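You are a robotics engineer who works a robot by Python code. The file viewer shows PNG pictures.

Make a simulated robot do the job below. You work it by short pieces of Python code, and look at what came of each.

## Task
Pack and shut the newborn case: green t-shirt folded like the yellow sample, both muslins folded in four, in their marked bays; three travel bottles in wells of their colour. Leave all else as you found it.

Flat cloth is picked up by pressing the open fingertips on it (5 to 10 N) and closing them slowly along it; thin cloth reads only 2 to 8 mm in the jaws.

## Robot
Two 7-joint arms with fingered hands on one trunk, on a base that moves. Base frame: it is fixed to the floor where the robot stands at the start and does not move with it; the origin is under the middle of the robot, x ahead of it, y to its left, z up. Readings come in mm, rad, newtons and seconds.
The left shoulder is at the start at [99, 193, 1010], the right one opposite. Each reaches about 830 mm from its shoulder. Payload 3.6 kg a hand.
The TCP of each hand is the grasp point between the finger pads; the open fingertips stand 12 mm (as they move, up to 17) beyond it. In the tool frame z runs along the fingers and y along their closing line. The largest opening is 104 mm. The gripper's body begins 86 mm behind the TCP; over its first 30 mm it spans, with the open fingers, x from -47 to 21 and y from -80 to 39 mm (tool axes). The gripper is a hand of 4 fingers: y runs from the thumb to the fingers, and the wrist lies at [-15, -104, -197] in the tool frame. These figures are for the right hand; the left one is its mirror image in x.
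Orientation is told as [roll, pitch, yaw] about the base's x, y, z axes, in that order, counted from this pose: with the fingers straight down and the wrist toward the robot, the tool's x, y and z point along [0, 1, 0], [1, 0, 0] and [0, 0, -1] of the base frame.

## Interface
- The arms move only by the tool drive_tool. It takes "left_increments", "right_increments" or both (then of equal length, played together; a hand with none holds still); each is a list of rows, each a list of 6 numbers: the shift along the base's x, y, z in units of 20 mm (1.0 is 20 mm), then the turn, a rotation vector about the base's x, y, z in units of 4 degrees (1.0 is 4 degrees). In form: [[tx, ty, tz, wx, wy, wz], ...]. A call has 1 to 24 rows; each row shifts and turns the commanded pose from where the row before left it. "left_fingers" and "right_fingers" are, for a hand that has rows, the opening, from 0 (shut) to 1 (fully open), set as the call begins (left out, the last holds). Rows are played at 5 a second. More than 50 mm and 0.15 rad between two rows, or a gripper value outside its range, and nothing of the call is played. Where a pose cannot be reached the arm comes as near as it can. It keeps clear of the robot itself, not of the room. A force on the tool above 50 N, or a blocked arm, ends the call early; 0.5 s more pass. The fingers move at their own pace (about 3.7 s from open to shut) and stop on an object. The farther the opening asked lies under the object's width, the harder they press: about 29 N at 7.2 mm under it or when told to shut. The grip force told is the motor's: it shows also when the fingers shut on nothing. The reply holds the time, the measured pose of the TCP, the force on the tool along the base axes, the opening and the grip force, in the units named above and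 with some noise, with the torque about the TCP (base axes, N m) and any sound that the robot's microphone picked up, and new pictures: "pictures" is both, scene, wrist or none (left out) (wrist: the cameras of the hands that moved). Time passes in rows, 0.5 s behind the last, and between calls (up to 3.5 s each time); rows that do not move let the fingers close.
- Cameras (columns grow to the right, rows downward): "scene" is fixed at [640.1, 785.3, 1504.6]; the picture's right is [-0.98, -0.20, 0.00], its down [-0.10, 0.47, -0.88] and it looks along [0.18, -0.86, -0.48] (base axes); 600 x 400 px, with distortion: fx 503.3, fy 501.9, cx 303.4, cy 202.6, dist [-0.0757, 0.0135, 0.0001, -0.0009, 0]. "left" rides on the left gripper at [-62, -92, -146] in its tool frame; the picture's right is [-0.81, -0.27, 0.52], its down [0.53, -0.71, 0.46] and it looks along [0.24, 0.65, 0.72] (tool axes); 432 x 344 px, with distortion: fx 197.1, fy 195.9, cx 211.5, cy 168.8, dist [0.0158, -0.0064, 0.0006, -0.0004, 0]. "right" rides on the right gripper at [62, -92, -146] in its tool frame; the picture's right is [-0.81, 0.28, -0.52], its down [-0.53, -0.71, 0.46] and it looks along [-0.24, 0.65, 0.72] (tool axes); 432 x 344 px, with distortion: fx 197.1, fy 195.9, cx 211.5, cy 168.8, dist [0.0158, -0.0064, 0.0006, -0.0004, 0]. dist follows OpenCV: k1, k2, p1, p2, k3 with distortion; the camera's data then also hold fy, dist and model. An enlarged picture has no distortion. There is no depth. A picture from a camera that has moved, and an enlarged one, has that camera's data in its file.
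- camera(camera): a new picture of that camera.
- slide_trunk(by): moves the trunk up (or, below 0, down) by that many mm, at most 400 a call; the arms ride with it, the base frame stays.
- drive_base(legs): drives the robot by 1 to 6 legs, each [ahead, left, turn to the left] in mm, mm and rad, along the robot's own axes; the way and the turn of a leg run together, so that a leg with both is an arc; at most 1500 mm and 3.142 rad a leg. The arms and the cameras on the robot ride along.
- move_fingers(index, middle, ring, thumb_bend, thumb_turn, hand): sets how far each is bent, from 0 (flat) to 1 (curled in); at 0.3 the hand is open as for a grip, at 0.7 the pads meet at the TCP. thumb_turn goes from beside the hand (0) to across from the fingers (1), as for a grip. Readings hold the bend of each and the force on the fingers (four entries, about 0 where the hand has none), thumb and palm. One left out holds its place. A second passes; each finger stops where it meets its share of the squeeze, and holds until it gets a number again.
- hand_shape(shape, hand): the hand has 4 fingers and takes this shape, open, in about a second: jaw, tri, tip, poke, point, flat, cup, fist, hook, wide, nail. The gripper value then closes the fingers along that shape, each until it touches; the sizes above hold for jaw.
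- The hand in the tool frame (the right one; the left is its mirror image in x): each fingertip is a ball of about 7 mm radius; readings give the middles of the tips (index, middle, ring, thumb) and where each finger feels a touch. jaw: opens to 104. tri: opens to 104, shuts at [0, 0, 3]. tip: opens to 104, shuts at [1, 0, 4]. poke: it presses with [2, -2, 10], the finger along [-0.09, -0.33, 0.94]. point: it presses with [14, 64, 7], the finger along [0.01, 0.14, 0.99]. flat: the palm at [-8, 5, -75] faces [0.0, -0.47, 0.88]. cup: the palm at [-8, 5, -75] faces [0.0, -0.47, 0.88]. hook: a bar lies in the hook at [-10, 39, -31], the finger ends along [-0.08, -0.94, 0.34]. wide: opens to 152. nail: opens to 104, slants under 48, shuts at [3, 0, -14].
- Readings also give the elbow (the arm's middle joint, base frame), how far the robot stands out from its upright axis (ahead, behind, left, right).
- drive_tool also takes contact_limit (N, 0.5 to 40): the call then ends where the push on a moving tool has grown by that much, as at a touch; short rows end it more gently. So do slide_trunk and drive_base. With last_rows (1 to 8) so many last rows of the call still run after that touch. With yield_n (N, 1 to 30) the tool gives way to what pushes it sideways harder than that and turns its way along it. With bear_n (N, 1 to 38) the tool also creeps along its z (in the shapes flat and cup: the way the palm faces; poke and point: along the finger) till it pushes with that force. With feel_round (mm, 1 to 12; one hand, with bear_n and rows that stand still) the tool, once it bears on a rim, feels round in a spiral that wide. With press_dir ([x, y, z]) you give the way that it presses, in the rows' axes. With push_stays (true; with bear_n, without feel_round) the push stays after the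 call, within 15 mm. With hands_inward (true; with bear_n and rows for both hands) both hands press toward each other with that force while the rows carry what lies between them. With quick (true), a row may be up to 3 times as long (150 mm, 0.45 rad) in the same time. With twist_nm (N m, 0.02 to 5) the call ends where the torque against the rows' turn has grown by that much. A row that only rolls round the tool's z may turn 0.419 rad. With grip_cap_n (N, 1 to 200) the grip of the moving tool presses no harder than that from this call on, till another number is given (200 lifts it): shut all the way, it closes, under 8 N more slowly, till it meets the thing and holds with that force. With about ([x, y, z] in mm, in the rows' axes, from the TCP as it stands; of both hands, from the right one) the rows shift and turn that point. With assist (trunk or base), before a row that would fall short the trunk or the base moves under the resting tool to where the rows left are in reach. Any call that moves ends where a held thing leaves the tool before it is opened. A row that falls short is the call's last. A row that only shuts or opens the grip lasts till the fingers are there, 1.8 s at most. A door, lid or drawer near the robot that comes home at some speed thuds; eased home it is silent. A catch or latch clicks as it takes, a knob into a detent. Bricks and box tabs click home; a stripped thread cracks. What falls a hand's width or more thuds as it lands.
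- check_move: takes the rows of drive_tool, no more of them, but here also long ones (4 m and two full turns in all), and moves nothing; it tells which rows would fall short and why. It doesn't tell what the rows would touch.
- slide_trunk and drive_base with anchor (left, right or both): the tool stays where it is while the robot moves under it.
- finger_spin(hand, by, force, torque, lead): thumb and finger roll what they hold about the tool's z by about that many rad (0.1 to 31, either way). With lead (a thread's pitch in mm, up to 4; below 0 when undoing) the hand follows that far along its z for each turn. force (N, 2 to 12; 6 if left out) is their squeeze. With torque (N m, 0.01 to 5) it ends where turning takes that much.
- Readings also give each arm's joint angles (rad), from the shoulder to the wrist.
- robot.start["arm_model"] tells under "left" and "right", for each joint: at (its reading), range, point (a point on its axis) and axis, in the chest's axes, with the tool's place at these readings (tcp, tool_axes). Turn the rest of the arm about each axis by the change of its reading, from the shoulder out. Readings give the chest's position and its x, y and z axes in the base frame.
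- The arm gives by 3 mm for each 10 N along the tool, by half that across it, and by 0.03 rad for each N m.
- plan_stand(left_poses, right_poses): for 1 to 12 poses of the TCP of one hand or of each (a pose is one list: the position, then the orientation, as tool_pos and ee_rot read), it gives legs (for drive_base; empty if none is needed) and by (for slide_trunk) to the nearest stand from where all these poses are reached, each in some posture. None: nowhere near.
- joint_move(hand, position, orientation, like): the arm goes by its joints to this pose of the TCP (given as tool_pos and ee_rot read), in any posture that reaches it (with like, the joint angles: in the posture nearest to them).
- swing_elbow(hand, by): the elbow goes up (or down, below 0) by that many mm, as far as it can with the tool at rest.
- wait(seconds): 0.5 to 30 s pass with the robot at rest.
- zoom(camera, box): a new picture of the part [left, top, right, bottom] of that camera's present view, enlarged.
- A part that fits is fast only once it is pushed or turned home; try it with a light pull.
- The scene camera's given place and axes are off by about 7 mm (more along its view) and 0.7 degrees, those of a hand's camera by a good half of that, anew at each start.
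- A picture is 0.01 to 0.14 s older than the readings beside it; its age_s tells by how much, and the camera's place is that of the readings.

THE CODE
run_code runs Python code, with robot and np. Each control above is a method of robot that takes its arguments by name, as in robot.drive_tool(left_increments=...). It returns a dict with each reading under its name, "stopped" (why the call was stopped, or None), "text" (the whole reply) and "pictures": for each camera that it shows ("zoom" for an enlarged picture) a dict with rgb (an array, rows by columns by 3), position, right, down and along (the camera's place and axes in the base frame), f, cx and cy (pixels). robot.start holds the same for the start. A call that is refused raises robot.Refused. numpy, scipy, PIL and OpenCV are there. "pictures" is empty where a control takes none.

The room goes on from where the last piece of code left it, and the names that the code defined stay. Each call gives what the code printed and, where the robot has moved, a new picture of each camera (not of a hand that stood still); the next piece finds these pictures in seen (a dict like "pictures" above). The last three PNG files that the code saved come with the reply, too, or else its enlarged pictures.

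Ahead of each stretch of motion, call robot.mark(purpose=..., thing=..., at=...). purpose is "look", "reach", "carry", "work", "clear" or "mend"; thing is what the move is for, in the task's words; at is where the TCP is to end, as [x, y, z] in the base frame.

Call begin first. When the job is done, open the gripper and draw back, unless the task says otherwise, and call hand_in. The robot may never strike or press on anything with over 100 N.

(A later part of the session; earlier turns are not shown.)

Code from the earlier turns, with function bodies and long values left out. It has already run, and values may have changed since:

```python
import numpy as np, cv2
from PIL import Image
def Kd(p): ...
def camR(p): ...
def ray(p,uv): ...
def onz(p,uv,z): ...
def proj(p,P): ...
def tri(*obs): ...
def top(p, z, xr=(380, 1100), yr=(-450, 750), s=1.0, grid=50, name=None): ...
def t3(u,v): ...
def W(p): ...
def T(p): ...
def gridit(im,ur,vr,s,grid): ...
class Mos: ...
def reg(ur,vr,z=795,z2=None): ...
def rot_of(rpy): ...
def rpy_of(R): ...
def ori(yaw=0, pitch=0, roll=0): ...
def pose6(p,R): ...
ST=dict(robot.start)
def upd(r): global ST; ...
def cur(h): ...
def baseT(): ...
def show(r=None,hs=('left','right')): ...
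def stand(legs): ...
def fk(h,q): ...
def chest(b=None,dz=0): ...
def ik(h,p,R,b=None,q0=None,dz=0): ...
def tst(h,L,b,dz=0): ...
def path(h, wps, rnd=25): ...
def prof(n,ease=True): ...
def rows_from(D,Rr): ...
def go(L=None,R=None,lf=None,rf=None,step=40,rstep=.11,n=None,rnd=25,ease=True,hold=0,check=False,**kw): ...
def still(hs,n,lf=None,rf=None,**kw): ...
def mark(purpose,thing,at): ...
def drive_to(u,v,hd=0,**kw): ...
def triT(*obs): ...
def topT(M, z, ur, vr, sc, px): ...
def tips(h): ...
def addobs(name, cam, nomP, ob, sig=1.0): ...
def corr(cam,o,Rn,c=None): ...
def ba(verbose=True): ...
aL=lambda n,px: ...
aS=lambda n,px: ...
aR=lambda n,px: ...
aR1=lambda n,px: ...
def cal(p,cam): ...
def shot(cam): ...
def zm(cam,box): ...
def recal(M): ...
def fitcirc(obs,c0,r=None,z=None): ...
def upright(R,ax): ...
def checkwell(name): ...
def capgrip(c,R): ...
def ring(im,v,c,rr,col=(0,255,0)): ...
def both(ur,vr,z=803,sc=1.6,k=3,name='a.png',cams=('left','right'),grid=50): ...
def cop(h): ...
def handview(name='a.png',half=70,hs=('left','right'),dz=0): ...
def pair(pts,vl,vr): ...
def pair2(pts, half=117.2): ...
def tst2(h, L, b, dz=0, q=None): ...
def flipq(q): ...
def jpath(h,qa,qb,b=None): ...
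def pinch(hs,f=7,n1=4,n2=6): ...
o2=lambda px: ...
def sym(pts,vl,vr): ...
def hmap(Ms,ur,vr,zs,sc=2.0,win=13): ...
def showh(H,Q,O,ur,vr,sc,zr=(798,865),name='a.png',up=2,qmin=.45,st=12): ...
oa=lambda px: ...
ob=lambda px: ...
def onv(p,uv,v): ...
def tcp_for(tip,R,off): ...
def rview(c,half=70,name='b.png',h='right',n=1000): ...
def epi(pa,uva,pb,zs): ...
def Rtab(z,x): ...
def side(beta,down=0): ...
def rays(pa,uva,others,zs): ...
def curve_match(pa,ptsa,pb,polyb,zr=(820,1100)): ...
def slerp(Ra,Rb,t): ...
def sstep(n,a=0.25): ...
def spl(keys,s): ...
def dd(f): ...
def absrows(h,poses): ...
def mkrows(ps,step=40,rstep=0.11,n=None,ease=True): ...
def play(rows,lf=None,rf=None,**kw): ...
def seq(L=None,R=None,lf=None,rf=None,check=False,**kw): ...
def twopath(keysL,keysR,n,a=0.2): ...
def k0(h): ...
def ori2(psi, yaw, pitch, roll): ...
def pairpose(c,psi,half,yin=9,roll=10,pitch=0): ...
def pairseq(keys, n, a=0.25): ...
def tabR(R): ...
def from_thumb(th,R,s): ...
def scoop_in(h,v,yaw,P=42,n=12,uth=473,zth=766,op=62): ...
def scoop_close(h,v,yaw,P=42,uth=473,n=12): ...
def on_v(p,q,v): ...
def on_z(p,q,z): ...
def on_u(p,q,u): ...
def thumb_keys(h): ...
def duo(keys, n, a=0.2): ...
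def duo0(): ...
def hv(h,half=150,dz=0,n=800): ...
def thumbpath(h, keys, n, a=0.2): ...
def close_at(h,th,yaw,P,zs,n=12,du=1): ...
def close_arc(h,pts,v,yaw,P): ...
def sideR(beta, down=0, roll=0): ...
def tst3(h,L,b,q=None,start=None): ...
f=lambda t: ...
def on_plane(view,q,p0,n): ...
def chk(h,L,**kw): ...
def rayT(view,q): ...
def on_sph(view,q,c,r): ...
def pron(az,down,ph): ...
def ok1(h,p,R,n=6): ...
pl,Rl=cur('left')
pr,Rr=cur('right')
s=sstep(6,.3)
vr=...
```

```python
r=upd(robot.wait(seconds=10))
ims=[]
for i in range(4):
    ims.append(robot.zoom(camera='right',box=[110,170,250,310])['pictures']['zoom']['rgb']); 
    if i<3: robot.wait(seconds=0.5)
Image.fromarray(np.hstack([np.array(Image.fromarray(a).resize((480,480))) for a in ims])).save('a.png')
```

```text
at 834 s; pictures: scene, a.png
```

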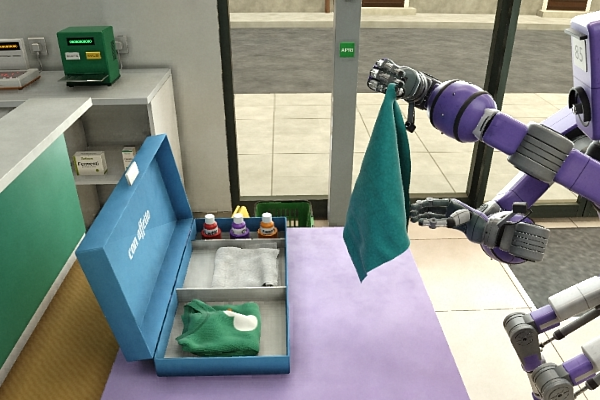

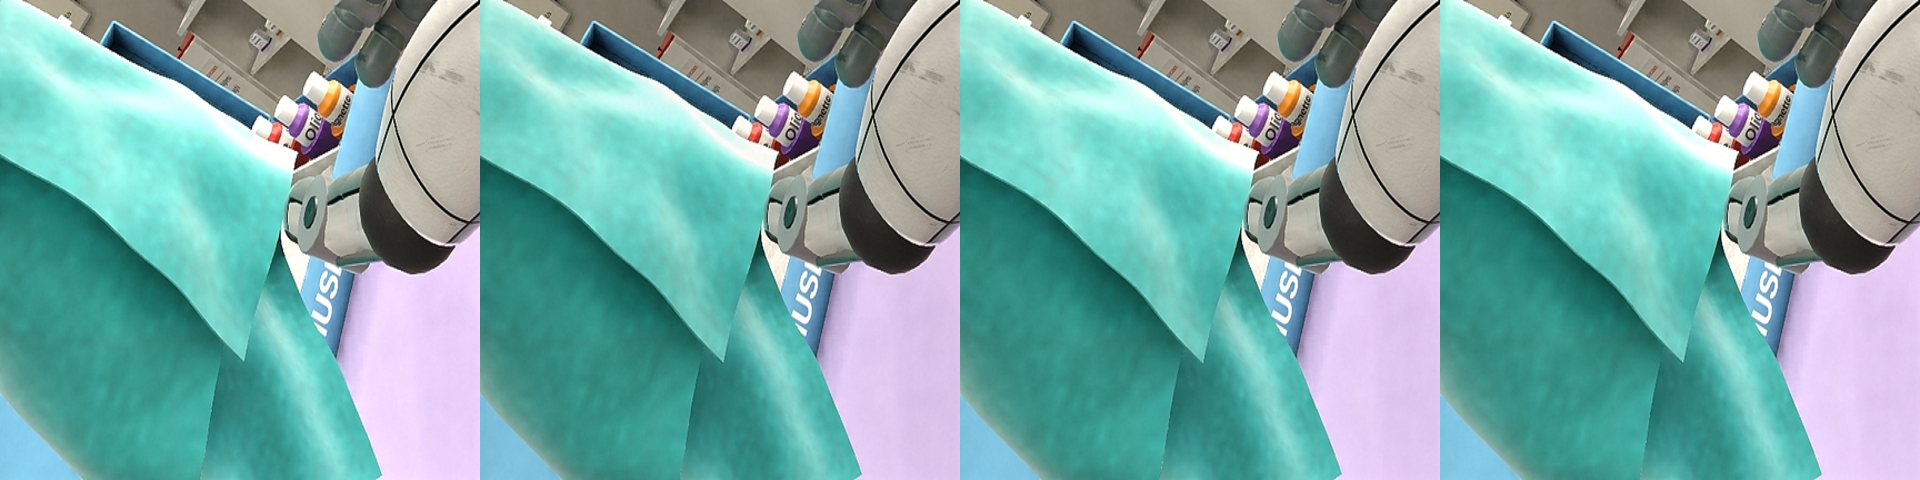

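```python
MS=Mos('scene',pts=reg((510,590),(-300,-200),920,1080),k=6); vs=MS.view([545,-250,995],80,900)
MR=Mos('right',pts=reg((510,620),(-330,-190),920,1060),k=5); vr=MR.view([555,-262,980],85,900)
Image.fromarray(np.hstack([vs['rgb'],vr['rgb']])).save('a.png')
```

```text
at 834 s; pictures: a.png
```

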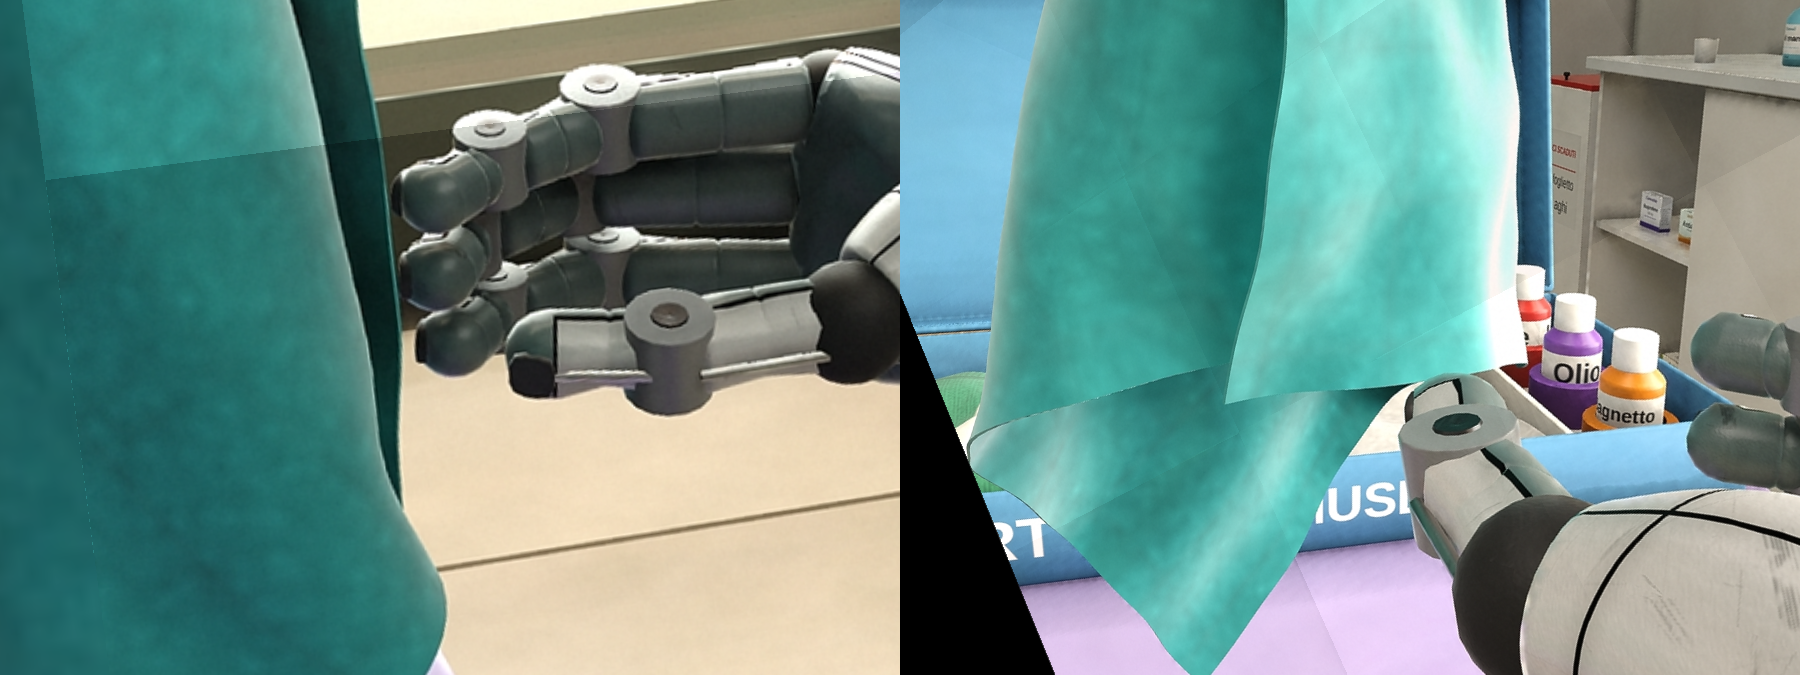

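```python
pl,Rl=cur('left')
curve_match(vr,[(327,402),(340,320),(362,235),(378,140),(386,40)],vs,[(404,560),(402,490),(399,400),(402,330),(392,230),(378,120),(357,10)],(950,1100))
for z in (972,966,960,954): print(z,[on_z(vr,q,z).round().tolist() for q in ((327,402),(400,394),(480,387),(625,364),(315,367),(200,393),(75,435))])
print(triT((vs,(446,600)),(vr,(72,440))))
```

```text
(327, 402) [ 557.8 -238.7  968.2] 2.2
(340, 320) [ 557.  -241.5  984.4] 0.5
(362, 235) [ 554.8 -245.7 1000.6] 2.4
(378, 140) [ 556.1 -249.2 1017.3] 2.5
(386, 40) [ 556.9 -251.1 1034.2] 2.1
972 [[548.0, -237.0, 972.0], [549.0, -251.0, 972.0], [548.0, -266.0, 972.0], [554.0, -298.0, 972.0], [567.0, -238.0, 972.0], [558.0, -215.0, 972.0], [543.0, -195.0, 972.0]]
966 [[563.0, -239.0, 966.0], [564.0, -254.0, 966.0], [564.0, -271.0, 966.0], [570.0, -305.0, 966.0], [585.0, -240.0, 966.0], [575.0, -216.0, 966.0], [558.0, -193.0, 966.0]]
960 [[579.0, -241.0, 960.0], [580.0, -257.0, 960.0], [580.0, -275.0, 960.0], [586.0, -312.0, 960.0], [602.0, -242.0, 960.0], [591.0, -216.0, 960.0], [573.0, -191.0, 960.0]]
954 [[594.0, -243.0, 954.0], [595.0, -260.0, 954.0], [595.0, -280.0, 954.0], [602.0, -319.0, 954.0], [619.0, -244.0, 954.0], [607.0, -216.0, 954.0], [588.0, -190.0, 954.0]]
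(array([ 559.6, -195.8,  969.5]), [5.7, 5.7])
at 834 s; pictures: none, as the robot has not moved
```

```python
pr,Rr=cur('right')
for be in (4,7,10,13):
    Rs=sideR(be,0); A=tabR(Rs); s_=ST['right_opening']/2+7.3
    keys=[[0,*pr,0],[.3,*from_thumb([525,-240,983],Rs,s_),.7],[.45,*from_thumb([545,-225,984],Rs,s_),1],[.68,*from_thumb([570,-226,984],Rs,s_),1],[1,*from_thumb([572,-252,984],Rs,s_),1]]
    K=spl(keys,sstep(18,.2)); R_=[(k[:3],slerp(Rr,Rs,float(np.clip(k[3],0,1)))) for k in K]
    print(be,R_[-1][0].round())
    if seq(R=R_,check=True): break
```

```text
4 [ 571. -278.  984.]
right 18 max step 12.4 max rot 0.001
right hand would fall short: row 7 (row 7: joint 2, 6 at its end (1 is at the shoulder); short by 6.0 mm and 0.0 rad; another posture of the arm reaches the last pose; with assist the robot looks for a place from which the rows are in reach)
7 [ 572. -278.  984.]
right 18 max step 12.3 max rot 0.008
every row is in reach
at 834 s; pictures: scene
```

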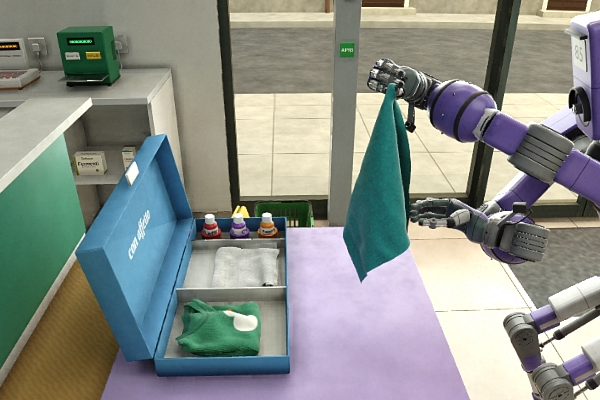

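```python
pr,Rr=cur('right'); Rs=sideR(7,0); s0=ST['right_opening']/2+7.3; s1=68/2+7.3
keys=[[0,*pr,0],[.3,*from_thumb([524,-240,983],Rs,s1),.7],[.44,*from_thumb([545,-226,984],Rs,s1),1],[.66,*from_thumb([573,-227,984],Rs,s1),1],[1,*from_thumb([573,-262,984],Rs,s1),1]]
K=spl(keys,sstep(22,.2)); R_=[(k[:3],slerp(Rr,Rs,float(np.clip(k[3],0,1)))) for k in K]
if seq(R=R_,check=True):
    mark('reach','teal muslin, second corner',[570,-280,984])
    r=seq(R=R_,rf=68); r=upd(robot.wait(seconds=1.0)); print(tips('right').round())
    z1=robot.zoom(camera='right',box=[140,160,270,290])['pictures']['zoom']
    MS=Mos('scene',pts=reg((520,590),(-320,-230),940,1040),k=6); vs=MS.view([555,-270,990],70,900)
    MR=Mos('right',pts=reg((530,610),(-340,-230),940,1030),k=4); vr=MR.view([570,-280,982],65,900)
    Image.fromarray(np.hstack([vs['rgb'],vr['rgb']])).save('a.png')
```

```text
right 22 max step 11.6 max rot 0.007
every row is in reach
right p [ 574.9 -304.   983.9] yaw/pitch/roll [-83.5  -0.1  90.2] F [5.5 2.2 4.4] open 67.3 grip 0.1 ff [0.1, 0.0, 0.0, 0.0, 0.0, 0.0] elb [ 320. -504.  917.]
t 839.2 base [-6.620e+01 -3.964e+02  1.000e-01]
  > right joints allow a turn about the tool's z of: [0.524, -3.665]
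[[ 584. -344.  990.]
 [ 583. -344.  973.]
 [ 580. -344.  957.]
 [ 573. -262.  984.]]
at 840 s; pictures: scene, right, a.png
```

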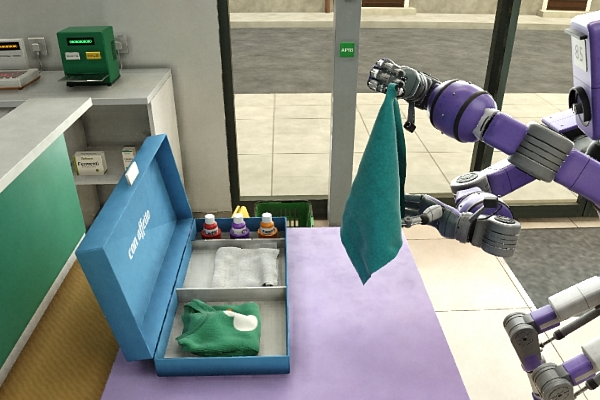

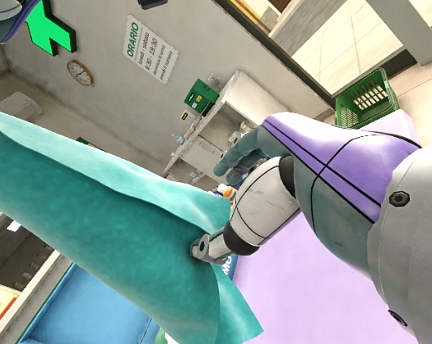

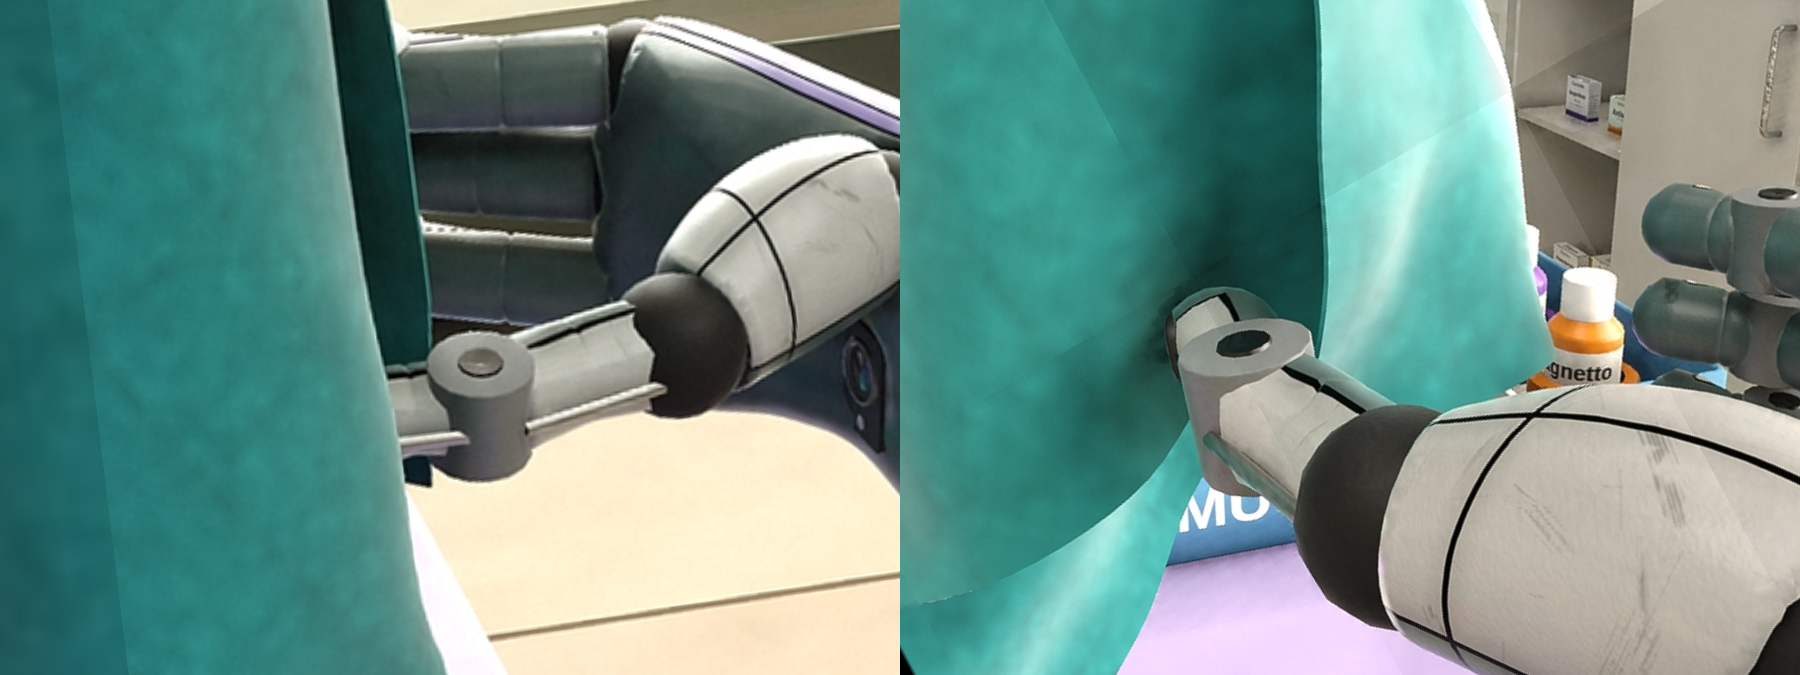

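```python
print(on_v(vs,(431,486),-271).round())
pr,Rr=cur('right')
R_=[(pr+np.array([-2,9,0])*min(1,(i+1)/12),Rs) for i in range(15)]
r=seq(R=R_,rf=0); print(tips('right').round())
MS=Mos('scene',pts=reg((520,590),(-320,-230),940,1040),k=6); vs=MS.view([560,-285,990],70,900)
MR=Mos('right',pts=reg((530,610),(-340,-230),940,1030),k=4); vr=MR.view([570,-292,984],55,900)
Image.fromarray(np.hstack([vs['rgb'],vr['rgb']])).save('a.png')
```

```text
[ 558. -271.  963.]
right p [ 573.5 -295.1  983.9] yaw/pitch/roll [-82.9  -0.   90.2] F [5.5 2.  4.3] open 0.0 grip 29.3 ff [0.1, 0.0, 0.0, 0.1, 0.0, 0.0] elb [ 318. -497.  917.]
t 843.8 base [-6.620e+01 -3.964e+02  1.000e-01]
  > right joints allow a turn about the tool's z of: [0.524, -3.665]
[[ 579. -297.  991.]
 [ 579. -296.  974.]
 [ 573. -295.  956.]
 [ 578. -291.  984.]]
at 845 s; pictures: scene, right, a.png
```

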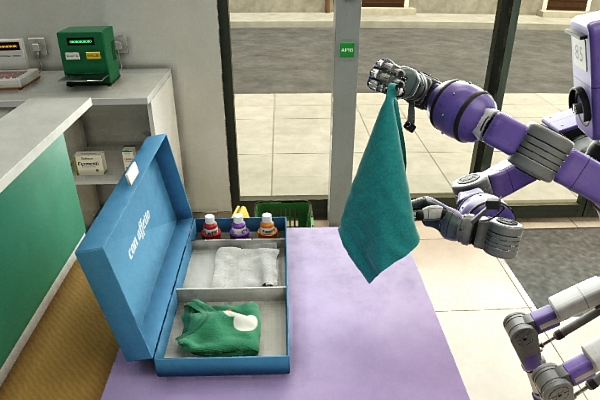

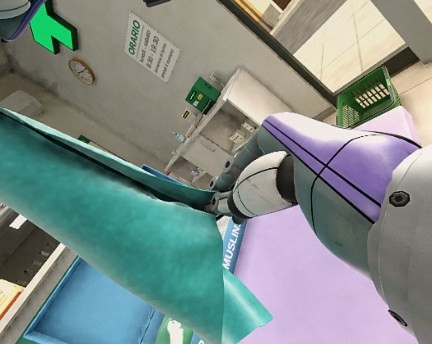

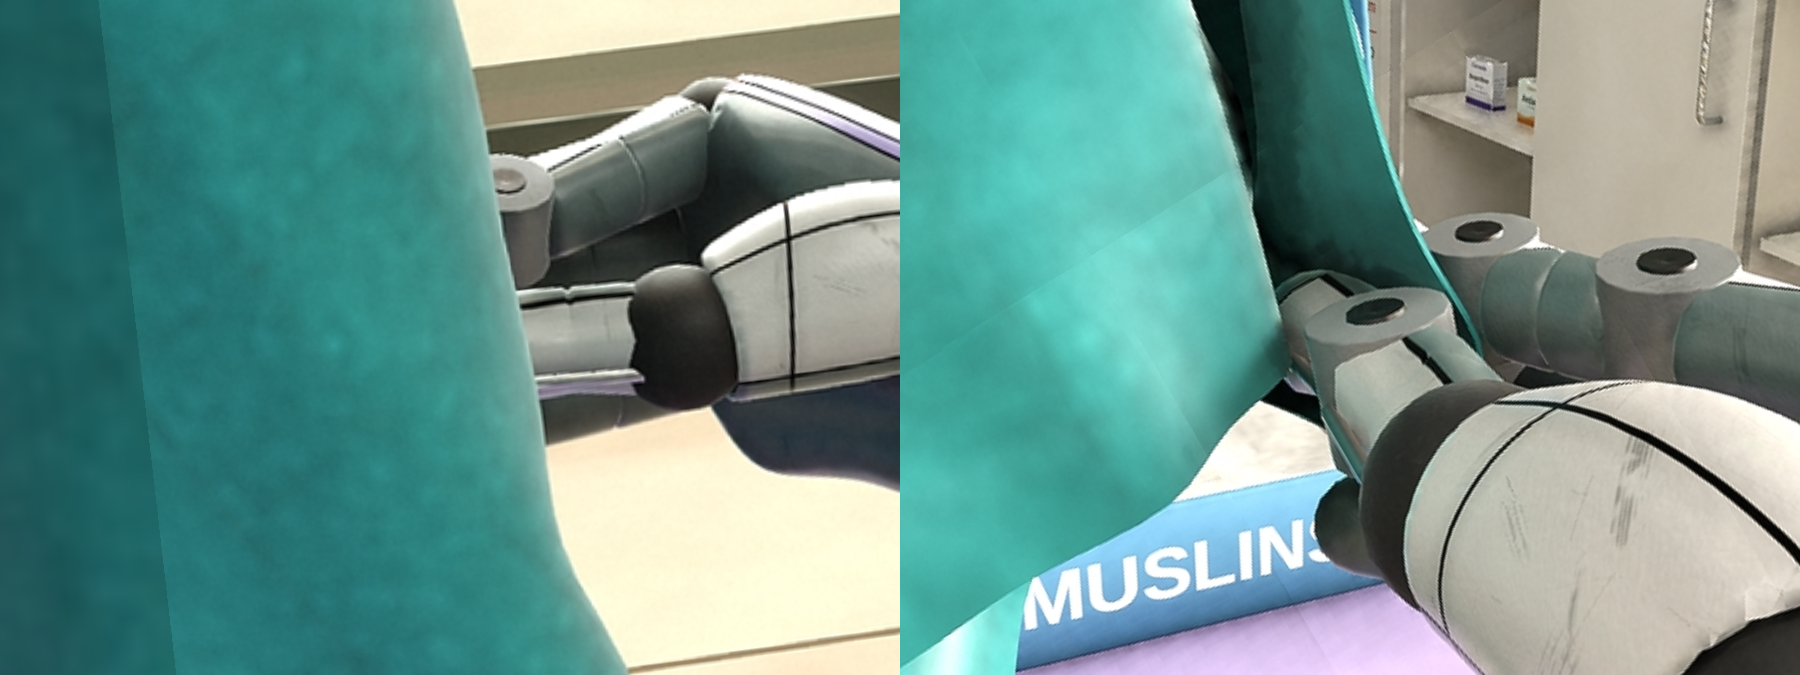

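```python
pl,Rl=cur('left'); pr,Rr=cur('right'); s=sstep(24,0.15)
c0=(pl+pr)/2; d0=pl-pr; D0=np.linalg.norm(d0); d1=np.array([0,1.,0]); print(D0)
RL1,RR1=ori(-17,10),ori(17,10)
L_=[];R_=[]
for t in s:
    a=np.arccos(d0@d1/D0); d=(np.sin((1-t)*a)*d0/D0+np.sin(t*a)*d1)/np.sin(a)
    D=D0+(256-D0)*t-18*np.sin(np.pi*t)
    c=c0+(np.array([452,-258,1138])-c0)*t**1.3+np.array([0,0,42*np.sin(np.pi*t)])
    L_.append((c+d*D/2,slerp(Rl,RL1,t))); R_.append((c-d*D/2,slerp(Rr,RR1,t)))
ok=seq(L_,R_,check=True)
if ok:
    mark('work','teal muslin',[452,-258,1138])
    r=seq(L_,R_); r=upd(robot.wait(seconds=1.0))
    handview('a.png',half=70)
    MS=Mos('scene',pts=reg((380,560),(-430,-100),780,1160),k=3); vs=MS.view([455,-258,990],260,900); Image.fromarray(vs['rgb']).save('b.png')
```

```text
272.1759908588558
left 24 max step 16.5 max rot 0.087
right 24 max step 13.6 max rot 0.1
every row is in reach
left p [ 451.8 -130.3 1138.2] yaw/pitch/roll [-16.9  10.1  -0.2] F [ 0.2  0.5 -0.3] open 0.0 grip 29.1 ff [0.1, 0.0, 0.0, 0.1, 0.0, 0.0] elb [ 214.   40. 1073.]
right p [ 452.2 -385.8 1137.6] yaw/pitch/roll [16.9  9.8 -0.1] F [1.3 0.3 0.7] open 0.0 grip 29.2 ff [0.0, 0.0, 0.0, 0.0, 0.0, 0.1] elb [ 312. -666. 1133.]
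t 850.4 base [-6.620e+01 -3.964e+02  1.000e-01]
  > left joints allow a turn about the tool's z of: [1.396, -1.047]
  > right joints allow a turn about the tool's z of: [0.873, -1.92]
at 852 s; pictures: scene, right, left, a.png, b.png
```

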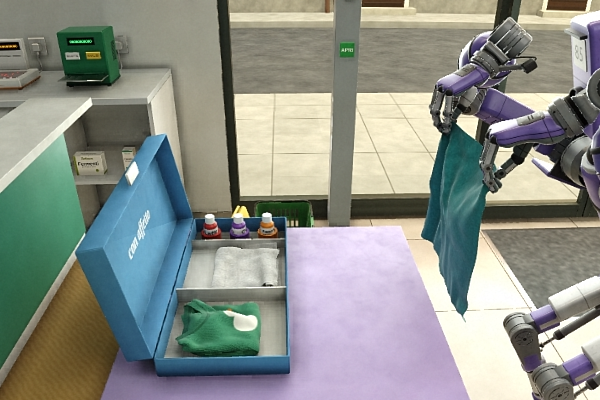

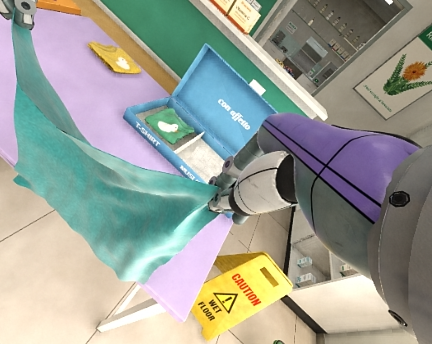

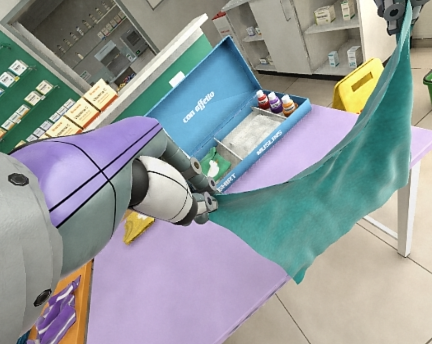

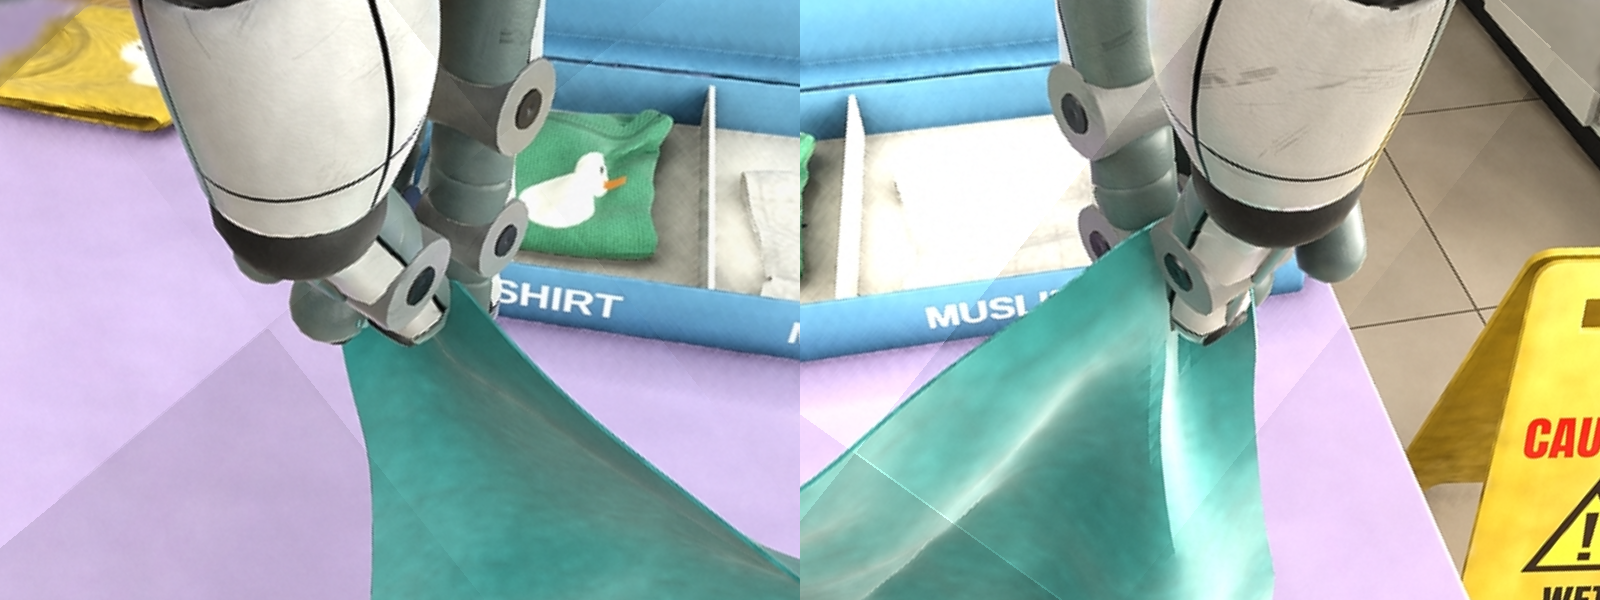

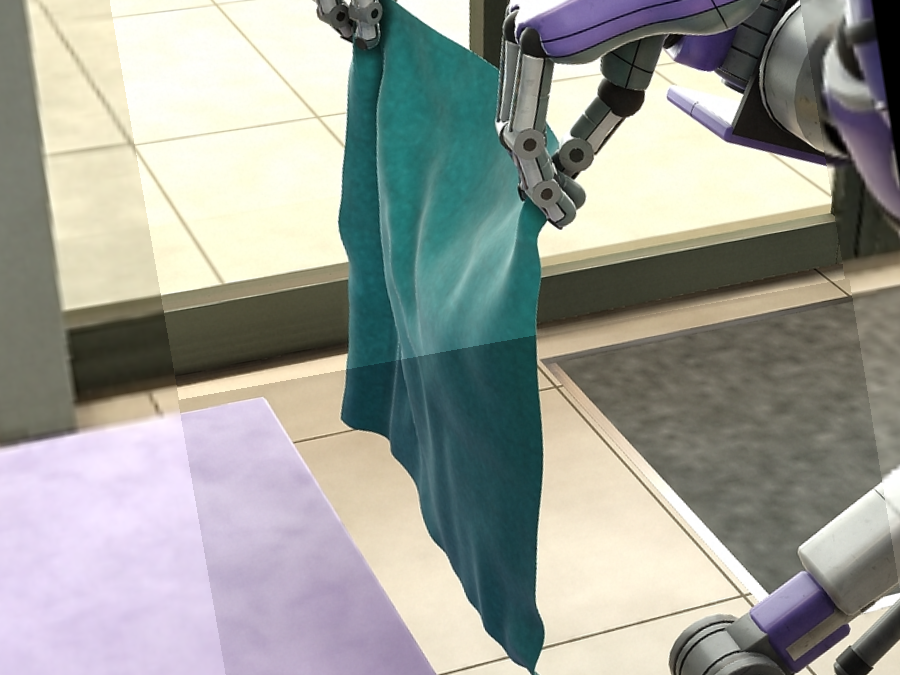

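```python
MS=Mos('scene',pts=reg((400,500),(-430,-90),800,880),k=5); vs=MS.view([450,-258,840],130,1000)
ML=Mos('left',pts=reg((400,500),(-430,-90),800,880),k=5); vl=ML.view([450,-230,835],200,1000)
MR=Mos('right',pts=reg((400,500),(-430,-90),800,880),k=5); vr=MR.view([450,-280,835],200,1000)
Image.fromarray(vs['rgb']).save('a.png'); Image.fromarray(np.hstack([vl['rgb'],vr['rgb']])).save('b.png')
```

```text
at 852 s; pictures: a.png, b.png
```

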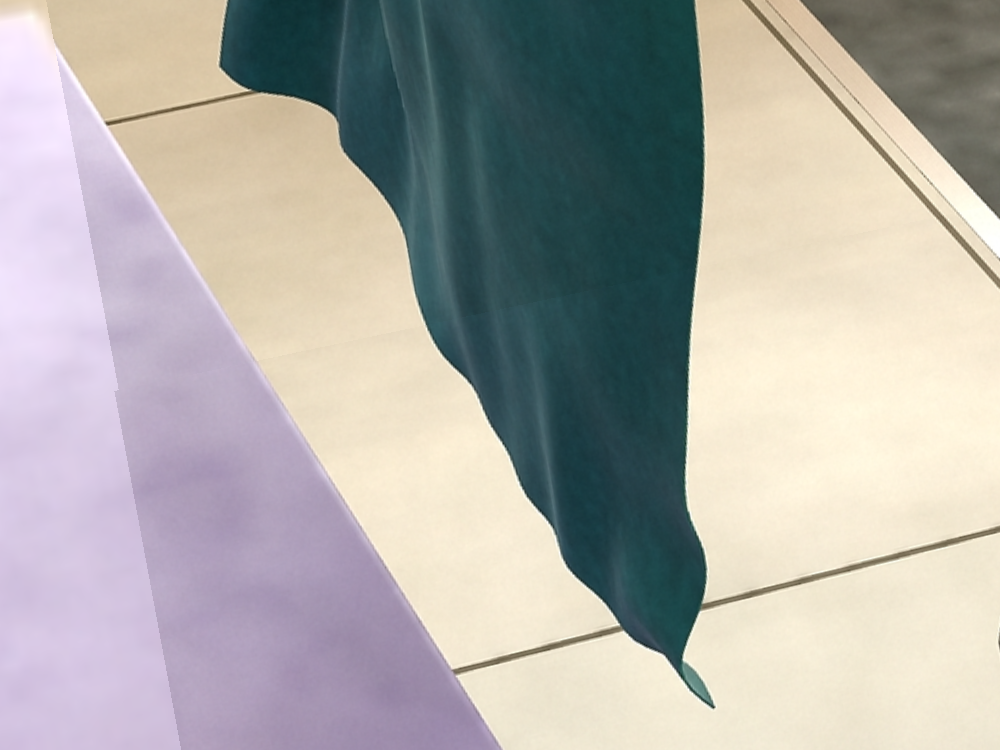

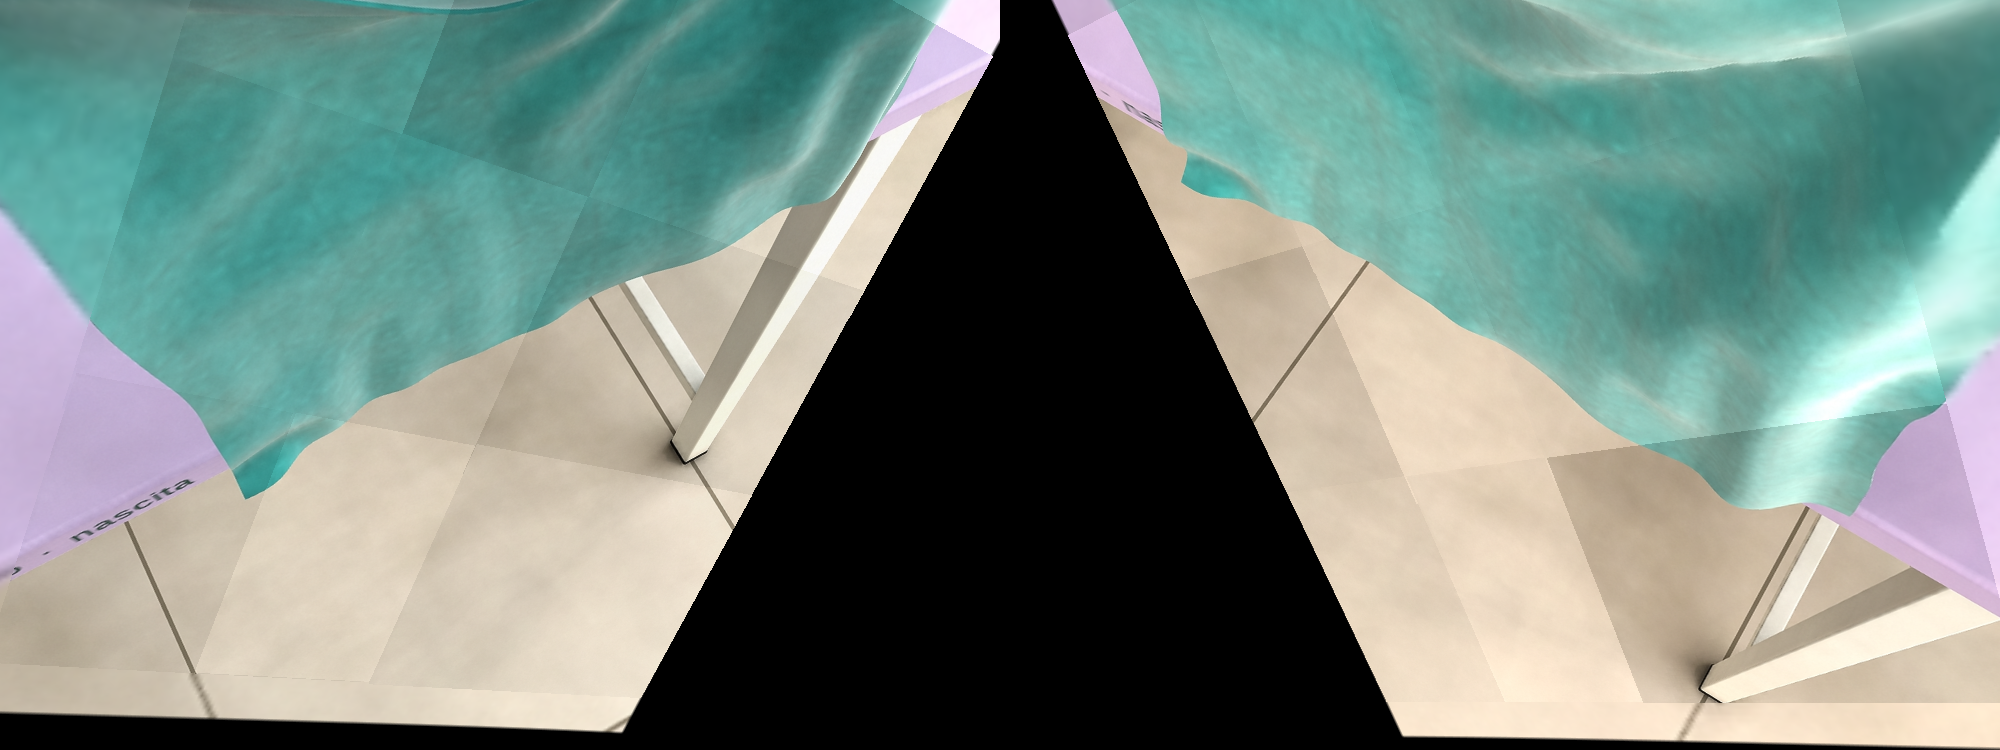

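```python
print('left bottom',triT((vs,(714,708)),(vl,(246,498)),(vr,(182,182))))
print('right bottom',triT((vs,(220,67)),(vr,(852,516))))
ML=Mos('left',pts=reg((400,500),(-400,-120),1040,1170),k=3); vl=ML.view([450,-258,1110],150,1000)
MR=Mos('right',pts=reg((400,500),(-400,-120),1040,1170),k=3); vr=MR.view([450,-258,1110],150,1000)
Image.fromarray(np.hstack([vl['rgb'],vr['rgb']])).save('b.png')
```

```text
left bottom (array([ 453.3, -119.6,  835. ]), [0.3, 0.5, 0.3])
right bottom (array([ 468. , -423.2,  845.2]), [0.3, 0.3])
at 852 s; pictures: b.png
```

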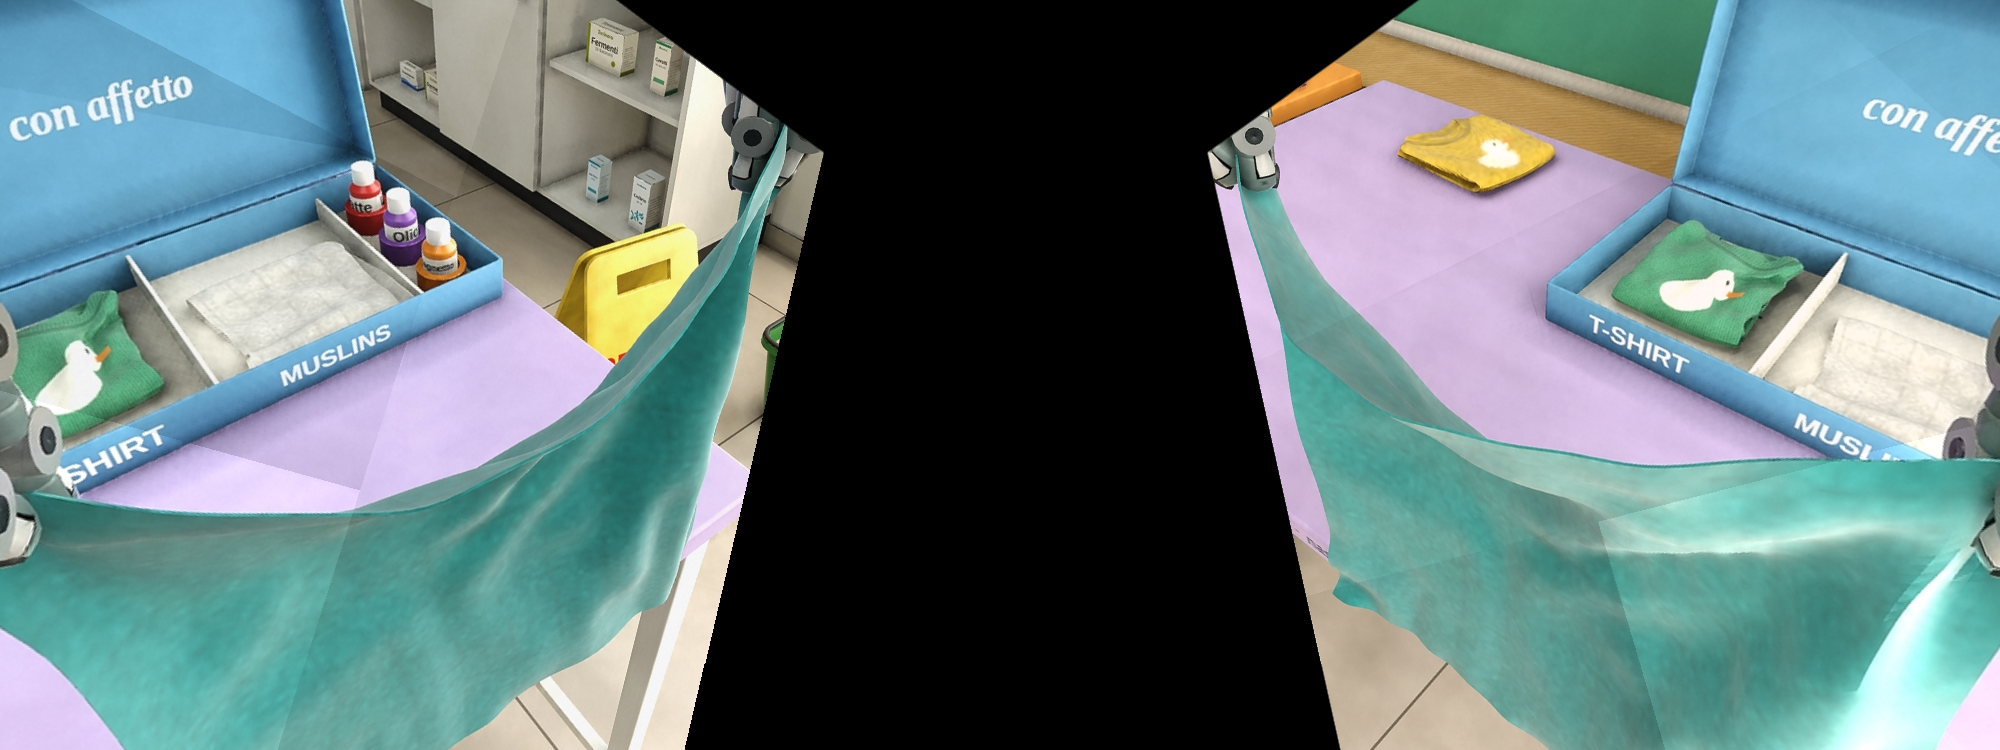

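```python
k=duo0(); print(np.round(k,1))
keys=[k,
 [.2,450,-257,1060,0,272,-17,8,17,8,7],
 [.38,458,-256,1000,-.3,274,-17,8,17,8,8],
 [.55,520,-256,962,-1,274,-16,10,18,10,6],
 [.78,622,-256,928,-1.4,274,-16,13,18,13,2],
 [1,712,-256,905,-1.6,274,-15.5,16,18.5,16,0]]
L_,R_=duo(keys,24)
ok=seq(L_,R_,check=True)
if ok:
    mark('work','teal muslin',[712,-256,905])
    r=seq(L_,R_)
    MS=Mos('scene',pts=reg((430,730),(-440,-80),760,910),k=4); vs=MS.view([560,-255,820],220,1100); Image.fromarray(vs['rgb']).save('b.png')
    Image.fromarray(MS.top(802,(440,720),(-450,-60),2.5,20)).save('c.png')
```

```text
[ 0.0000e+00  4.5210e+02 -2.5810e+02  1.1379e+03  1.0000e-01  2.5570e+02
 -1.7000e+01  1.0200e+01  1.6800e+01  9.9000e+00  8.0000e-01]
left 24 max step 25.3 max rot 0.013
right 24 max step 23.9 max rot 0.013
every row is in reach
left p [ 716.5 -119.3  905. ] yaw/pitch/roll [-17.2  16.    0. ] F [ 0.   0.  -0.5] open 0.0 grip 29.4 ff [0.0, 0.0, 0.0, 0.0, 0.0, 0.1] elb [297. -41. 981.]
right p [ 707.7 -392.7  905.3] yaw/pitch/roll [16.8 15.9 -0.2] F [1.5 0.6 0.9] open 0.0 grip 28.4 ff [0.0, 0.2, 0.1, 0.0, 0.0, 0.0] elb [ 345. -630. 1003.]
t 856.9 base [-6.620e+01 -3.964e+02  1.000e-01]
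  > left joints allow a turn about the tool's z of: [0.349, -1.571]
  > right joints allow a turn about the tool's z of: [1.047, -0.698]
at 857 s; pictures: scene, right, left, b.png, c.png
```

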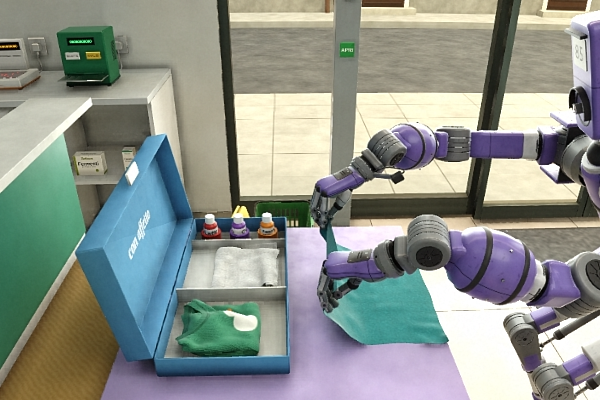

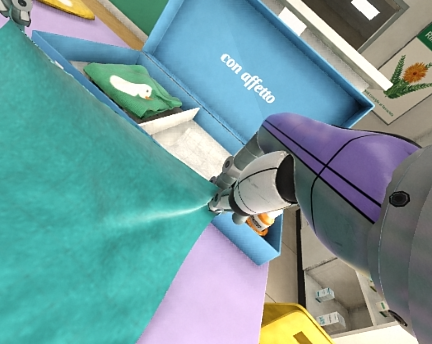

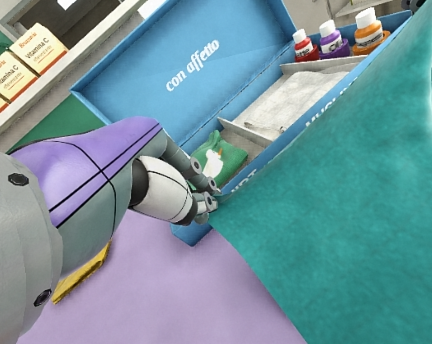

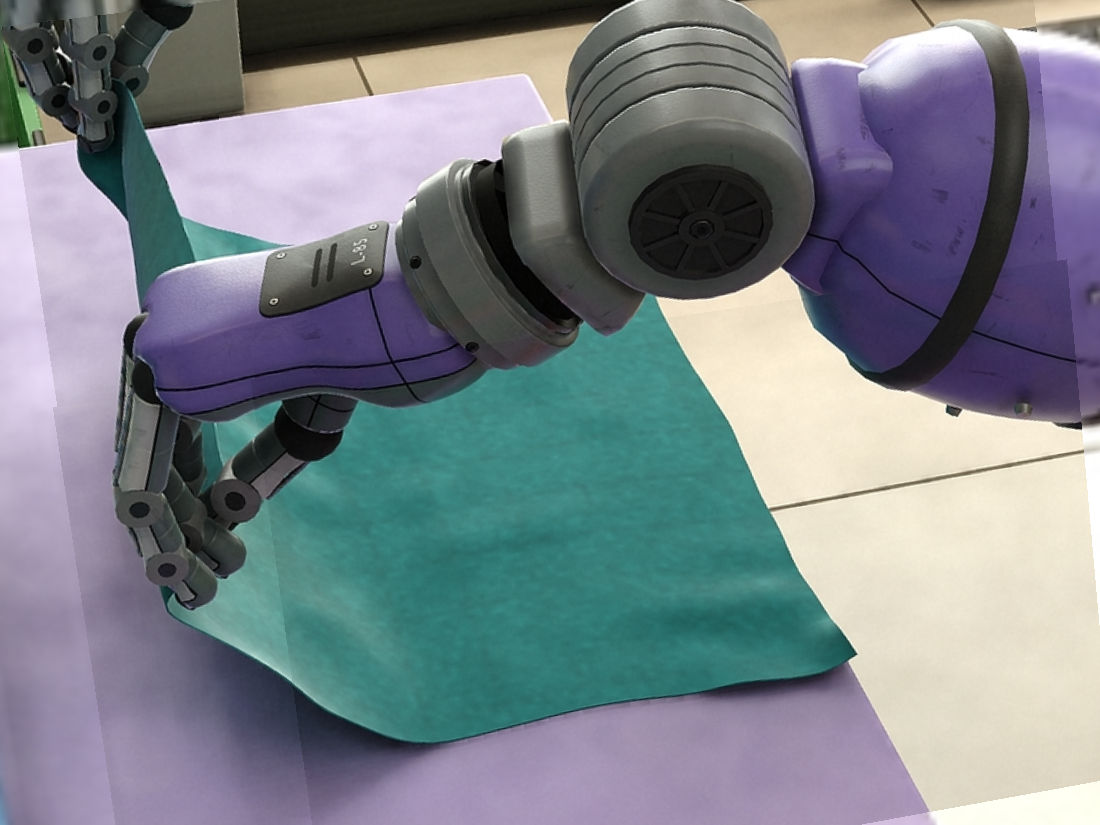

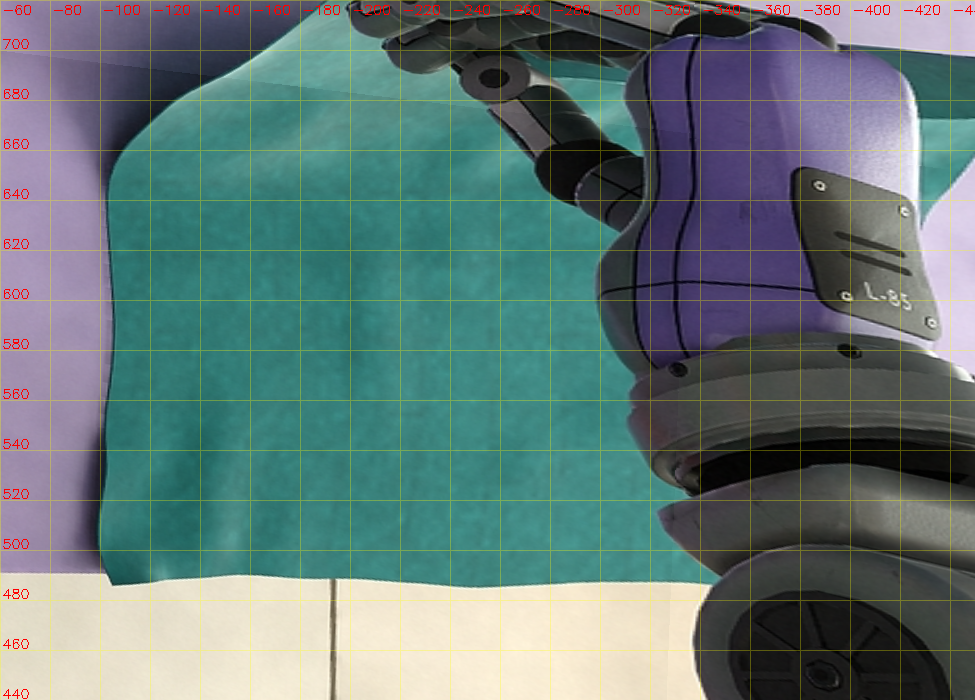

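```python
k=duo0(); v0=k[2]; vc=-265; f=lambda t:v0+(vc-v0)*t
keys=[k,
 [.18,678,f(.15),928,-1,274,-16,18,18,18,0],
 [.39,628,f(.35),937,0,274,-17,22,17,22,0],
 [.64,568,f(.7),908,.6,274,-17.5,28,16.5,28,0],
 [.84,534,f(.9),868,1.2,274,-18,33,16,33,0],
 [1,514,vc,838,1.6,274,-18.5,37,15.5,37,0]]
L_,R_=duo(keys,18)
ok=seq(L_,R_,check=True)
if ok:
    mark('work','teal muslin',[490,vc,819])
    r=seq(L_,R_)
    MS=Mos('scene',pts=reg((430,660),(-440,-80),760,850),k=4); vs=MS.view([550,-265,810],200,1100); Image.fromarray(vs['rgb']).save('b.png')
    handview('a.png',half=80,dz=-20)
```

```text
left 18 max step 19.4 max rot 0.029
right 18 max step 18.9 max rot 0.029
every row is in reach
left p [ 509.2 -128.4  837.9] yaw/pitch/roll [-17.2  36.8   0. ] F [ 0.3  0.  -0.3] open 0.0 grip 29.1 ff [0.0, 0.0, 0.0, 0.1, 0.0, 0.0] elb [ 79. 100. 970.]
right p [ 518.5 -401.8  838.1] yaw/pitch/roll [17.1 37.   0.3] F [2.4 0.7 2.2] open 0.0 grip 29.0 ff [0.0, 0.1, 0.0, 0.1, 0.1, 0.0] elb [ 277. -760.  905.]
t 861.5 base [-6.620e+01 -3.964e+02  1.000e-01]
  > left joints allow a turn about the tool's z of: [0.175, -2.269]
  > right joints allow a turn about the tool's z of: [1.047, -1.396]
at 862 s; pictures: scene, right, left, b.png, a.png
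```

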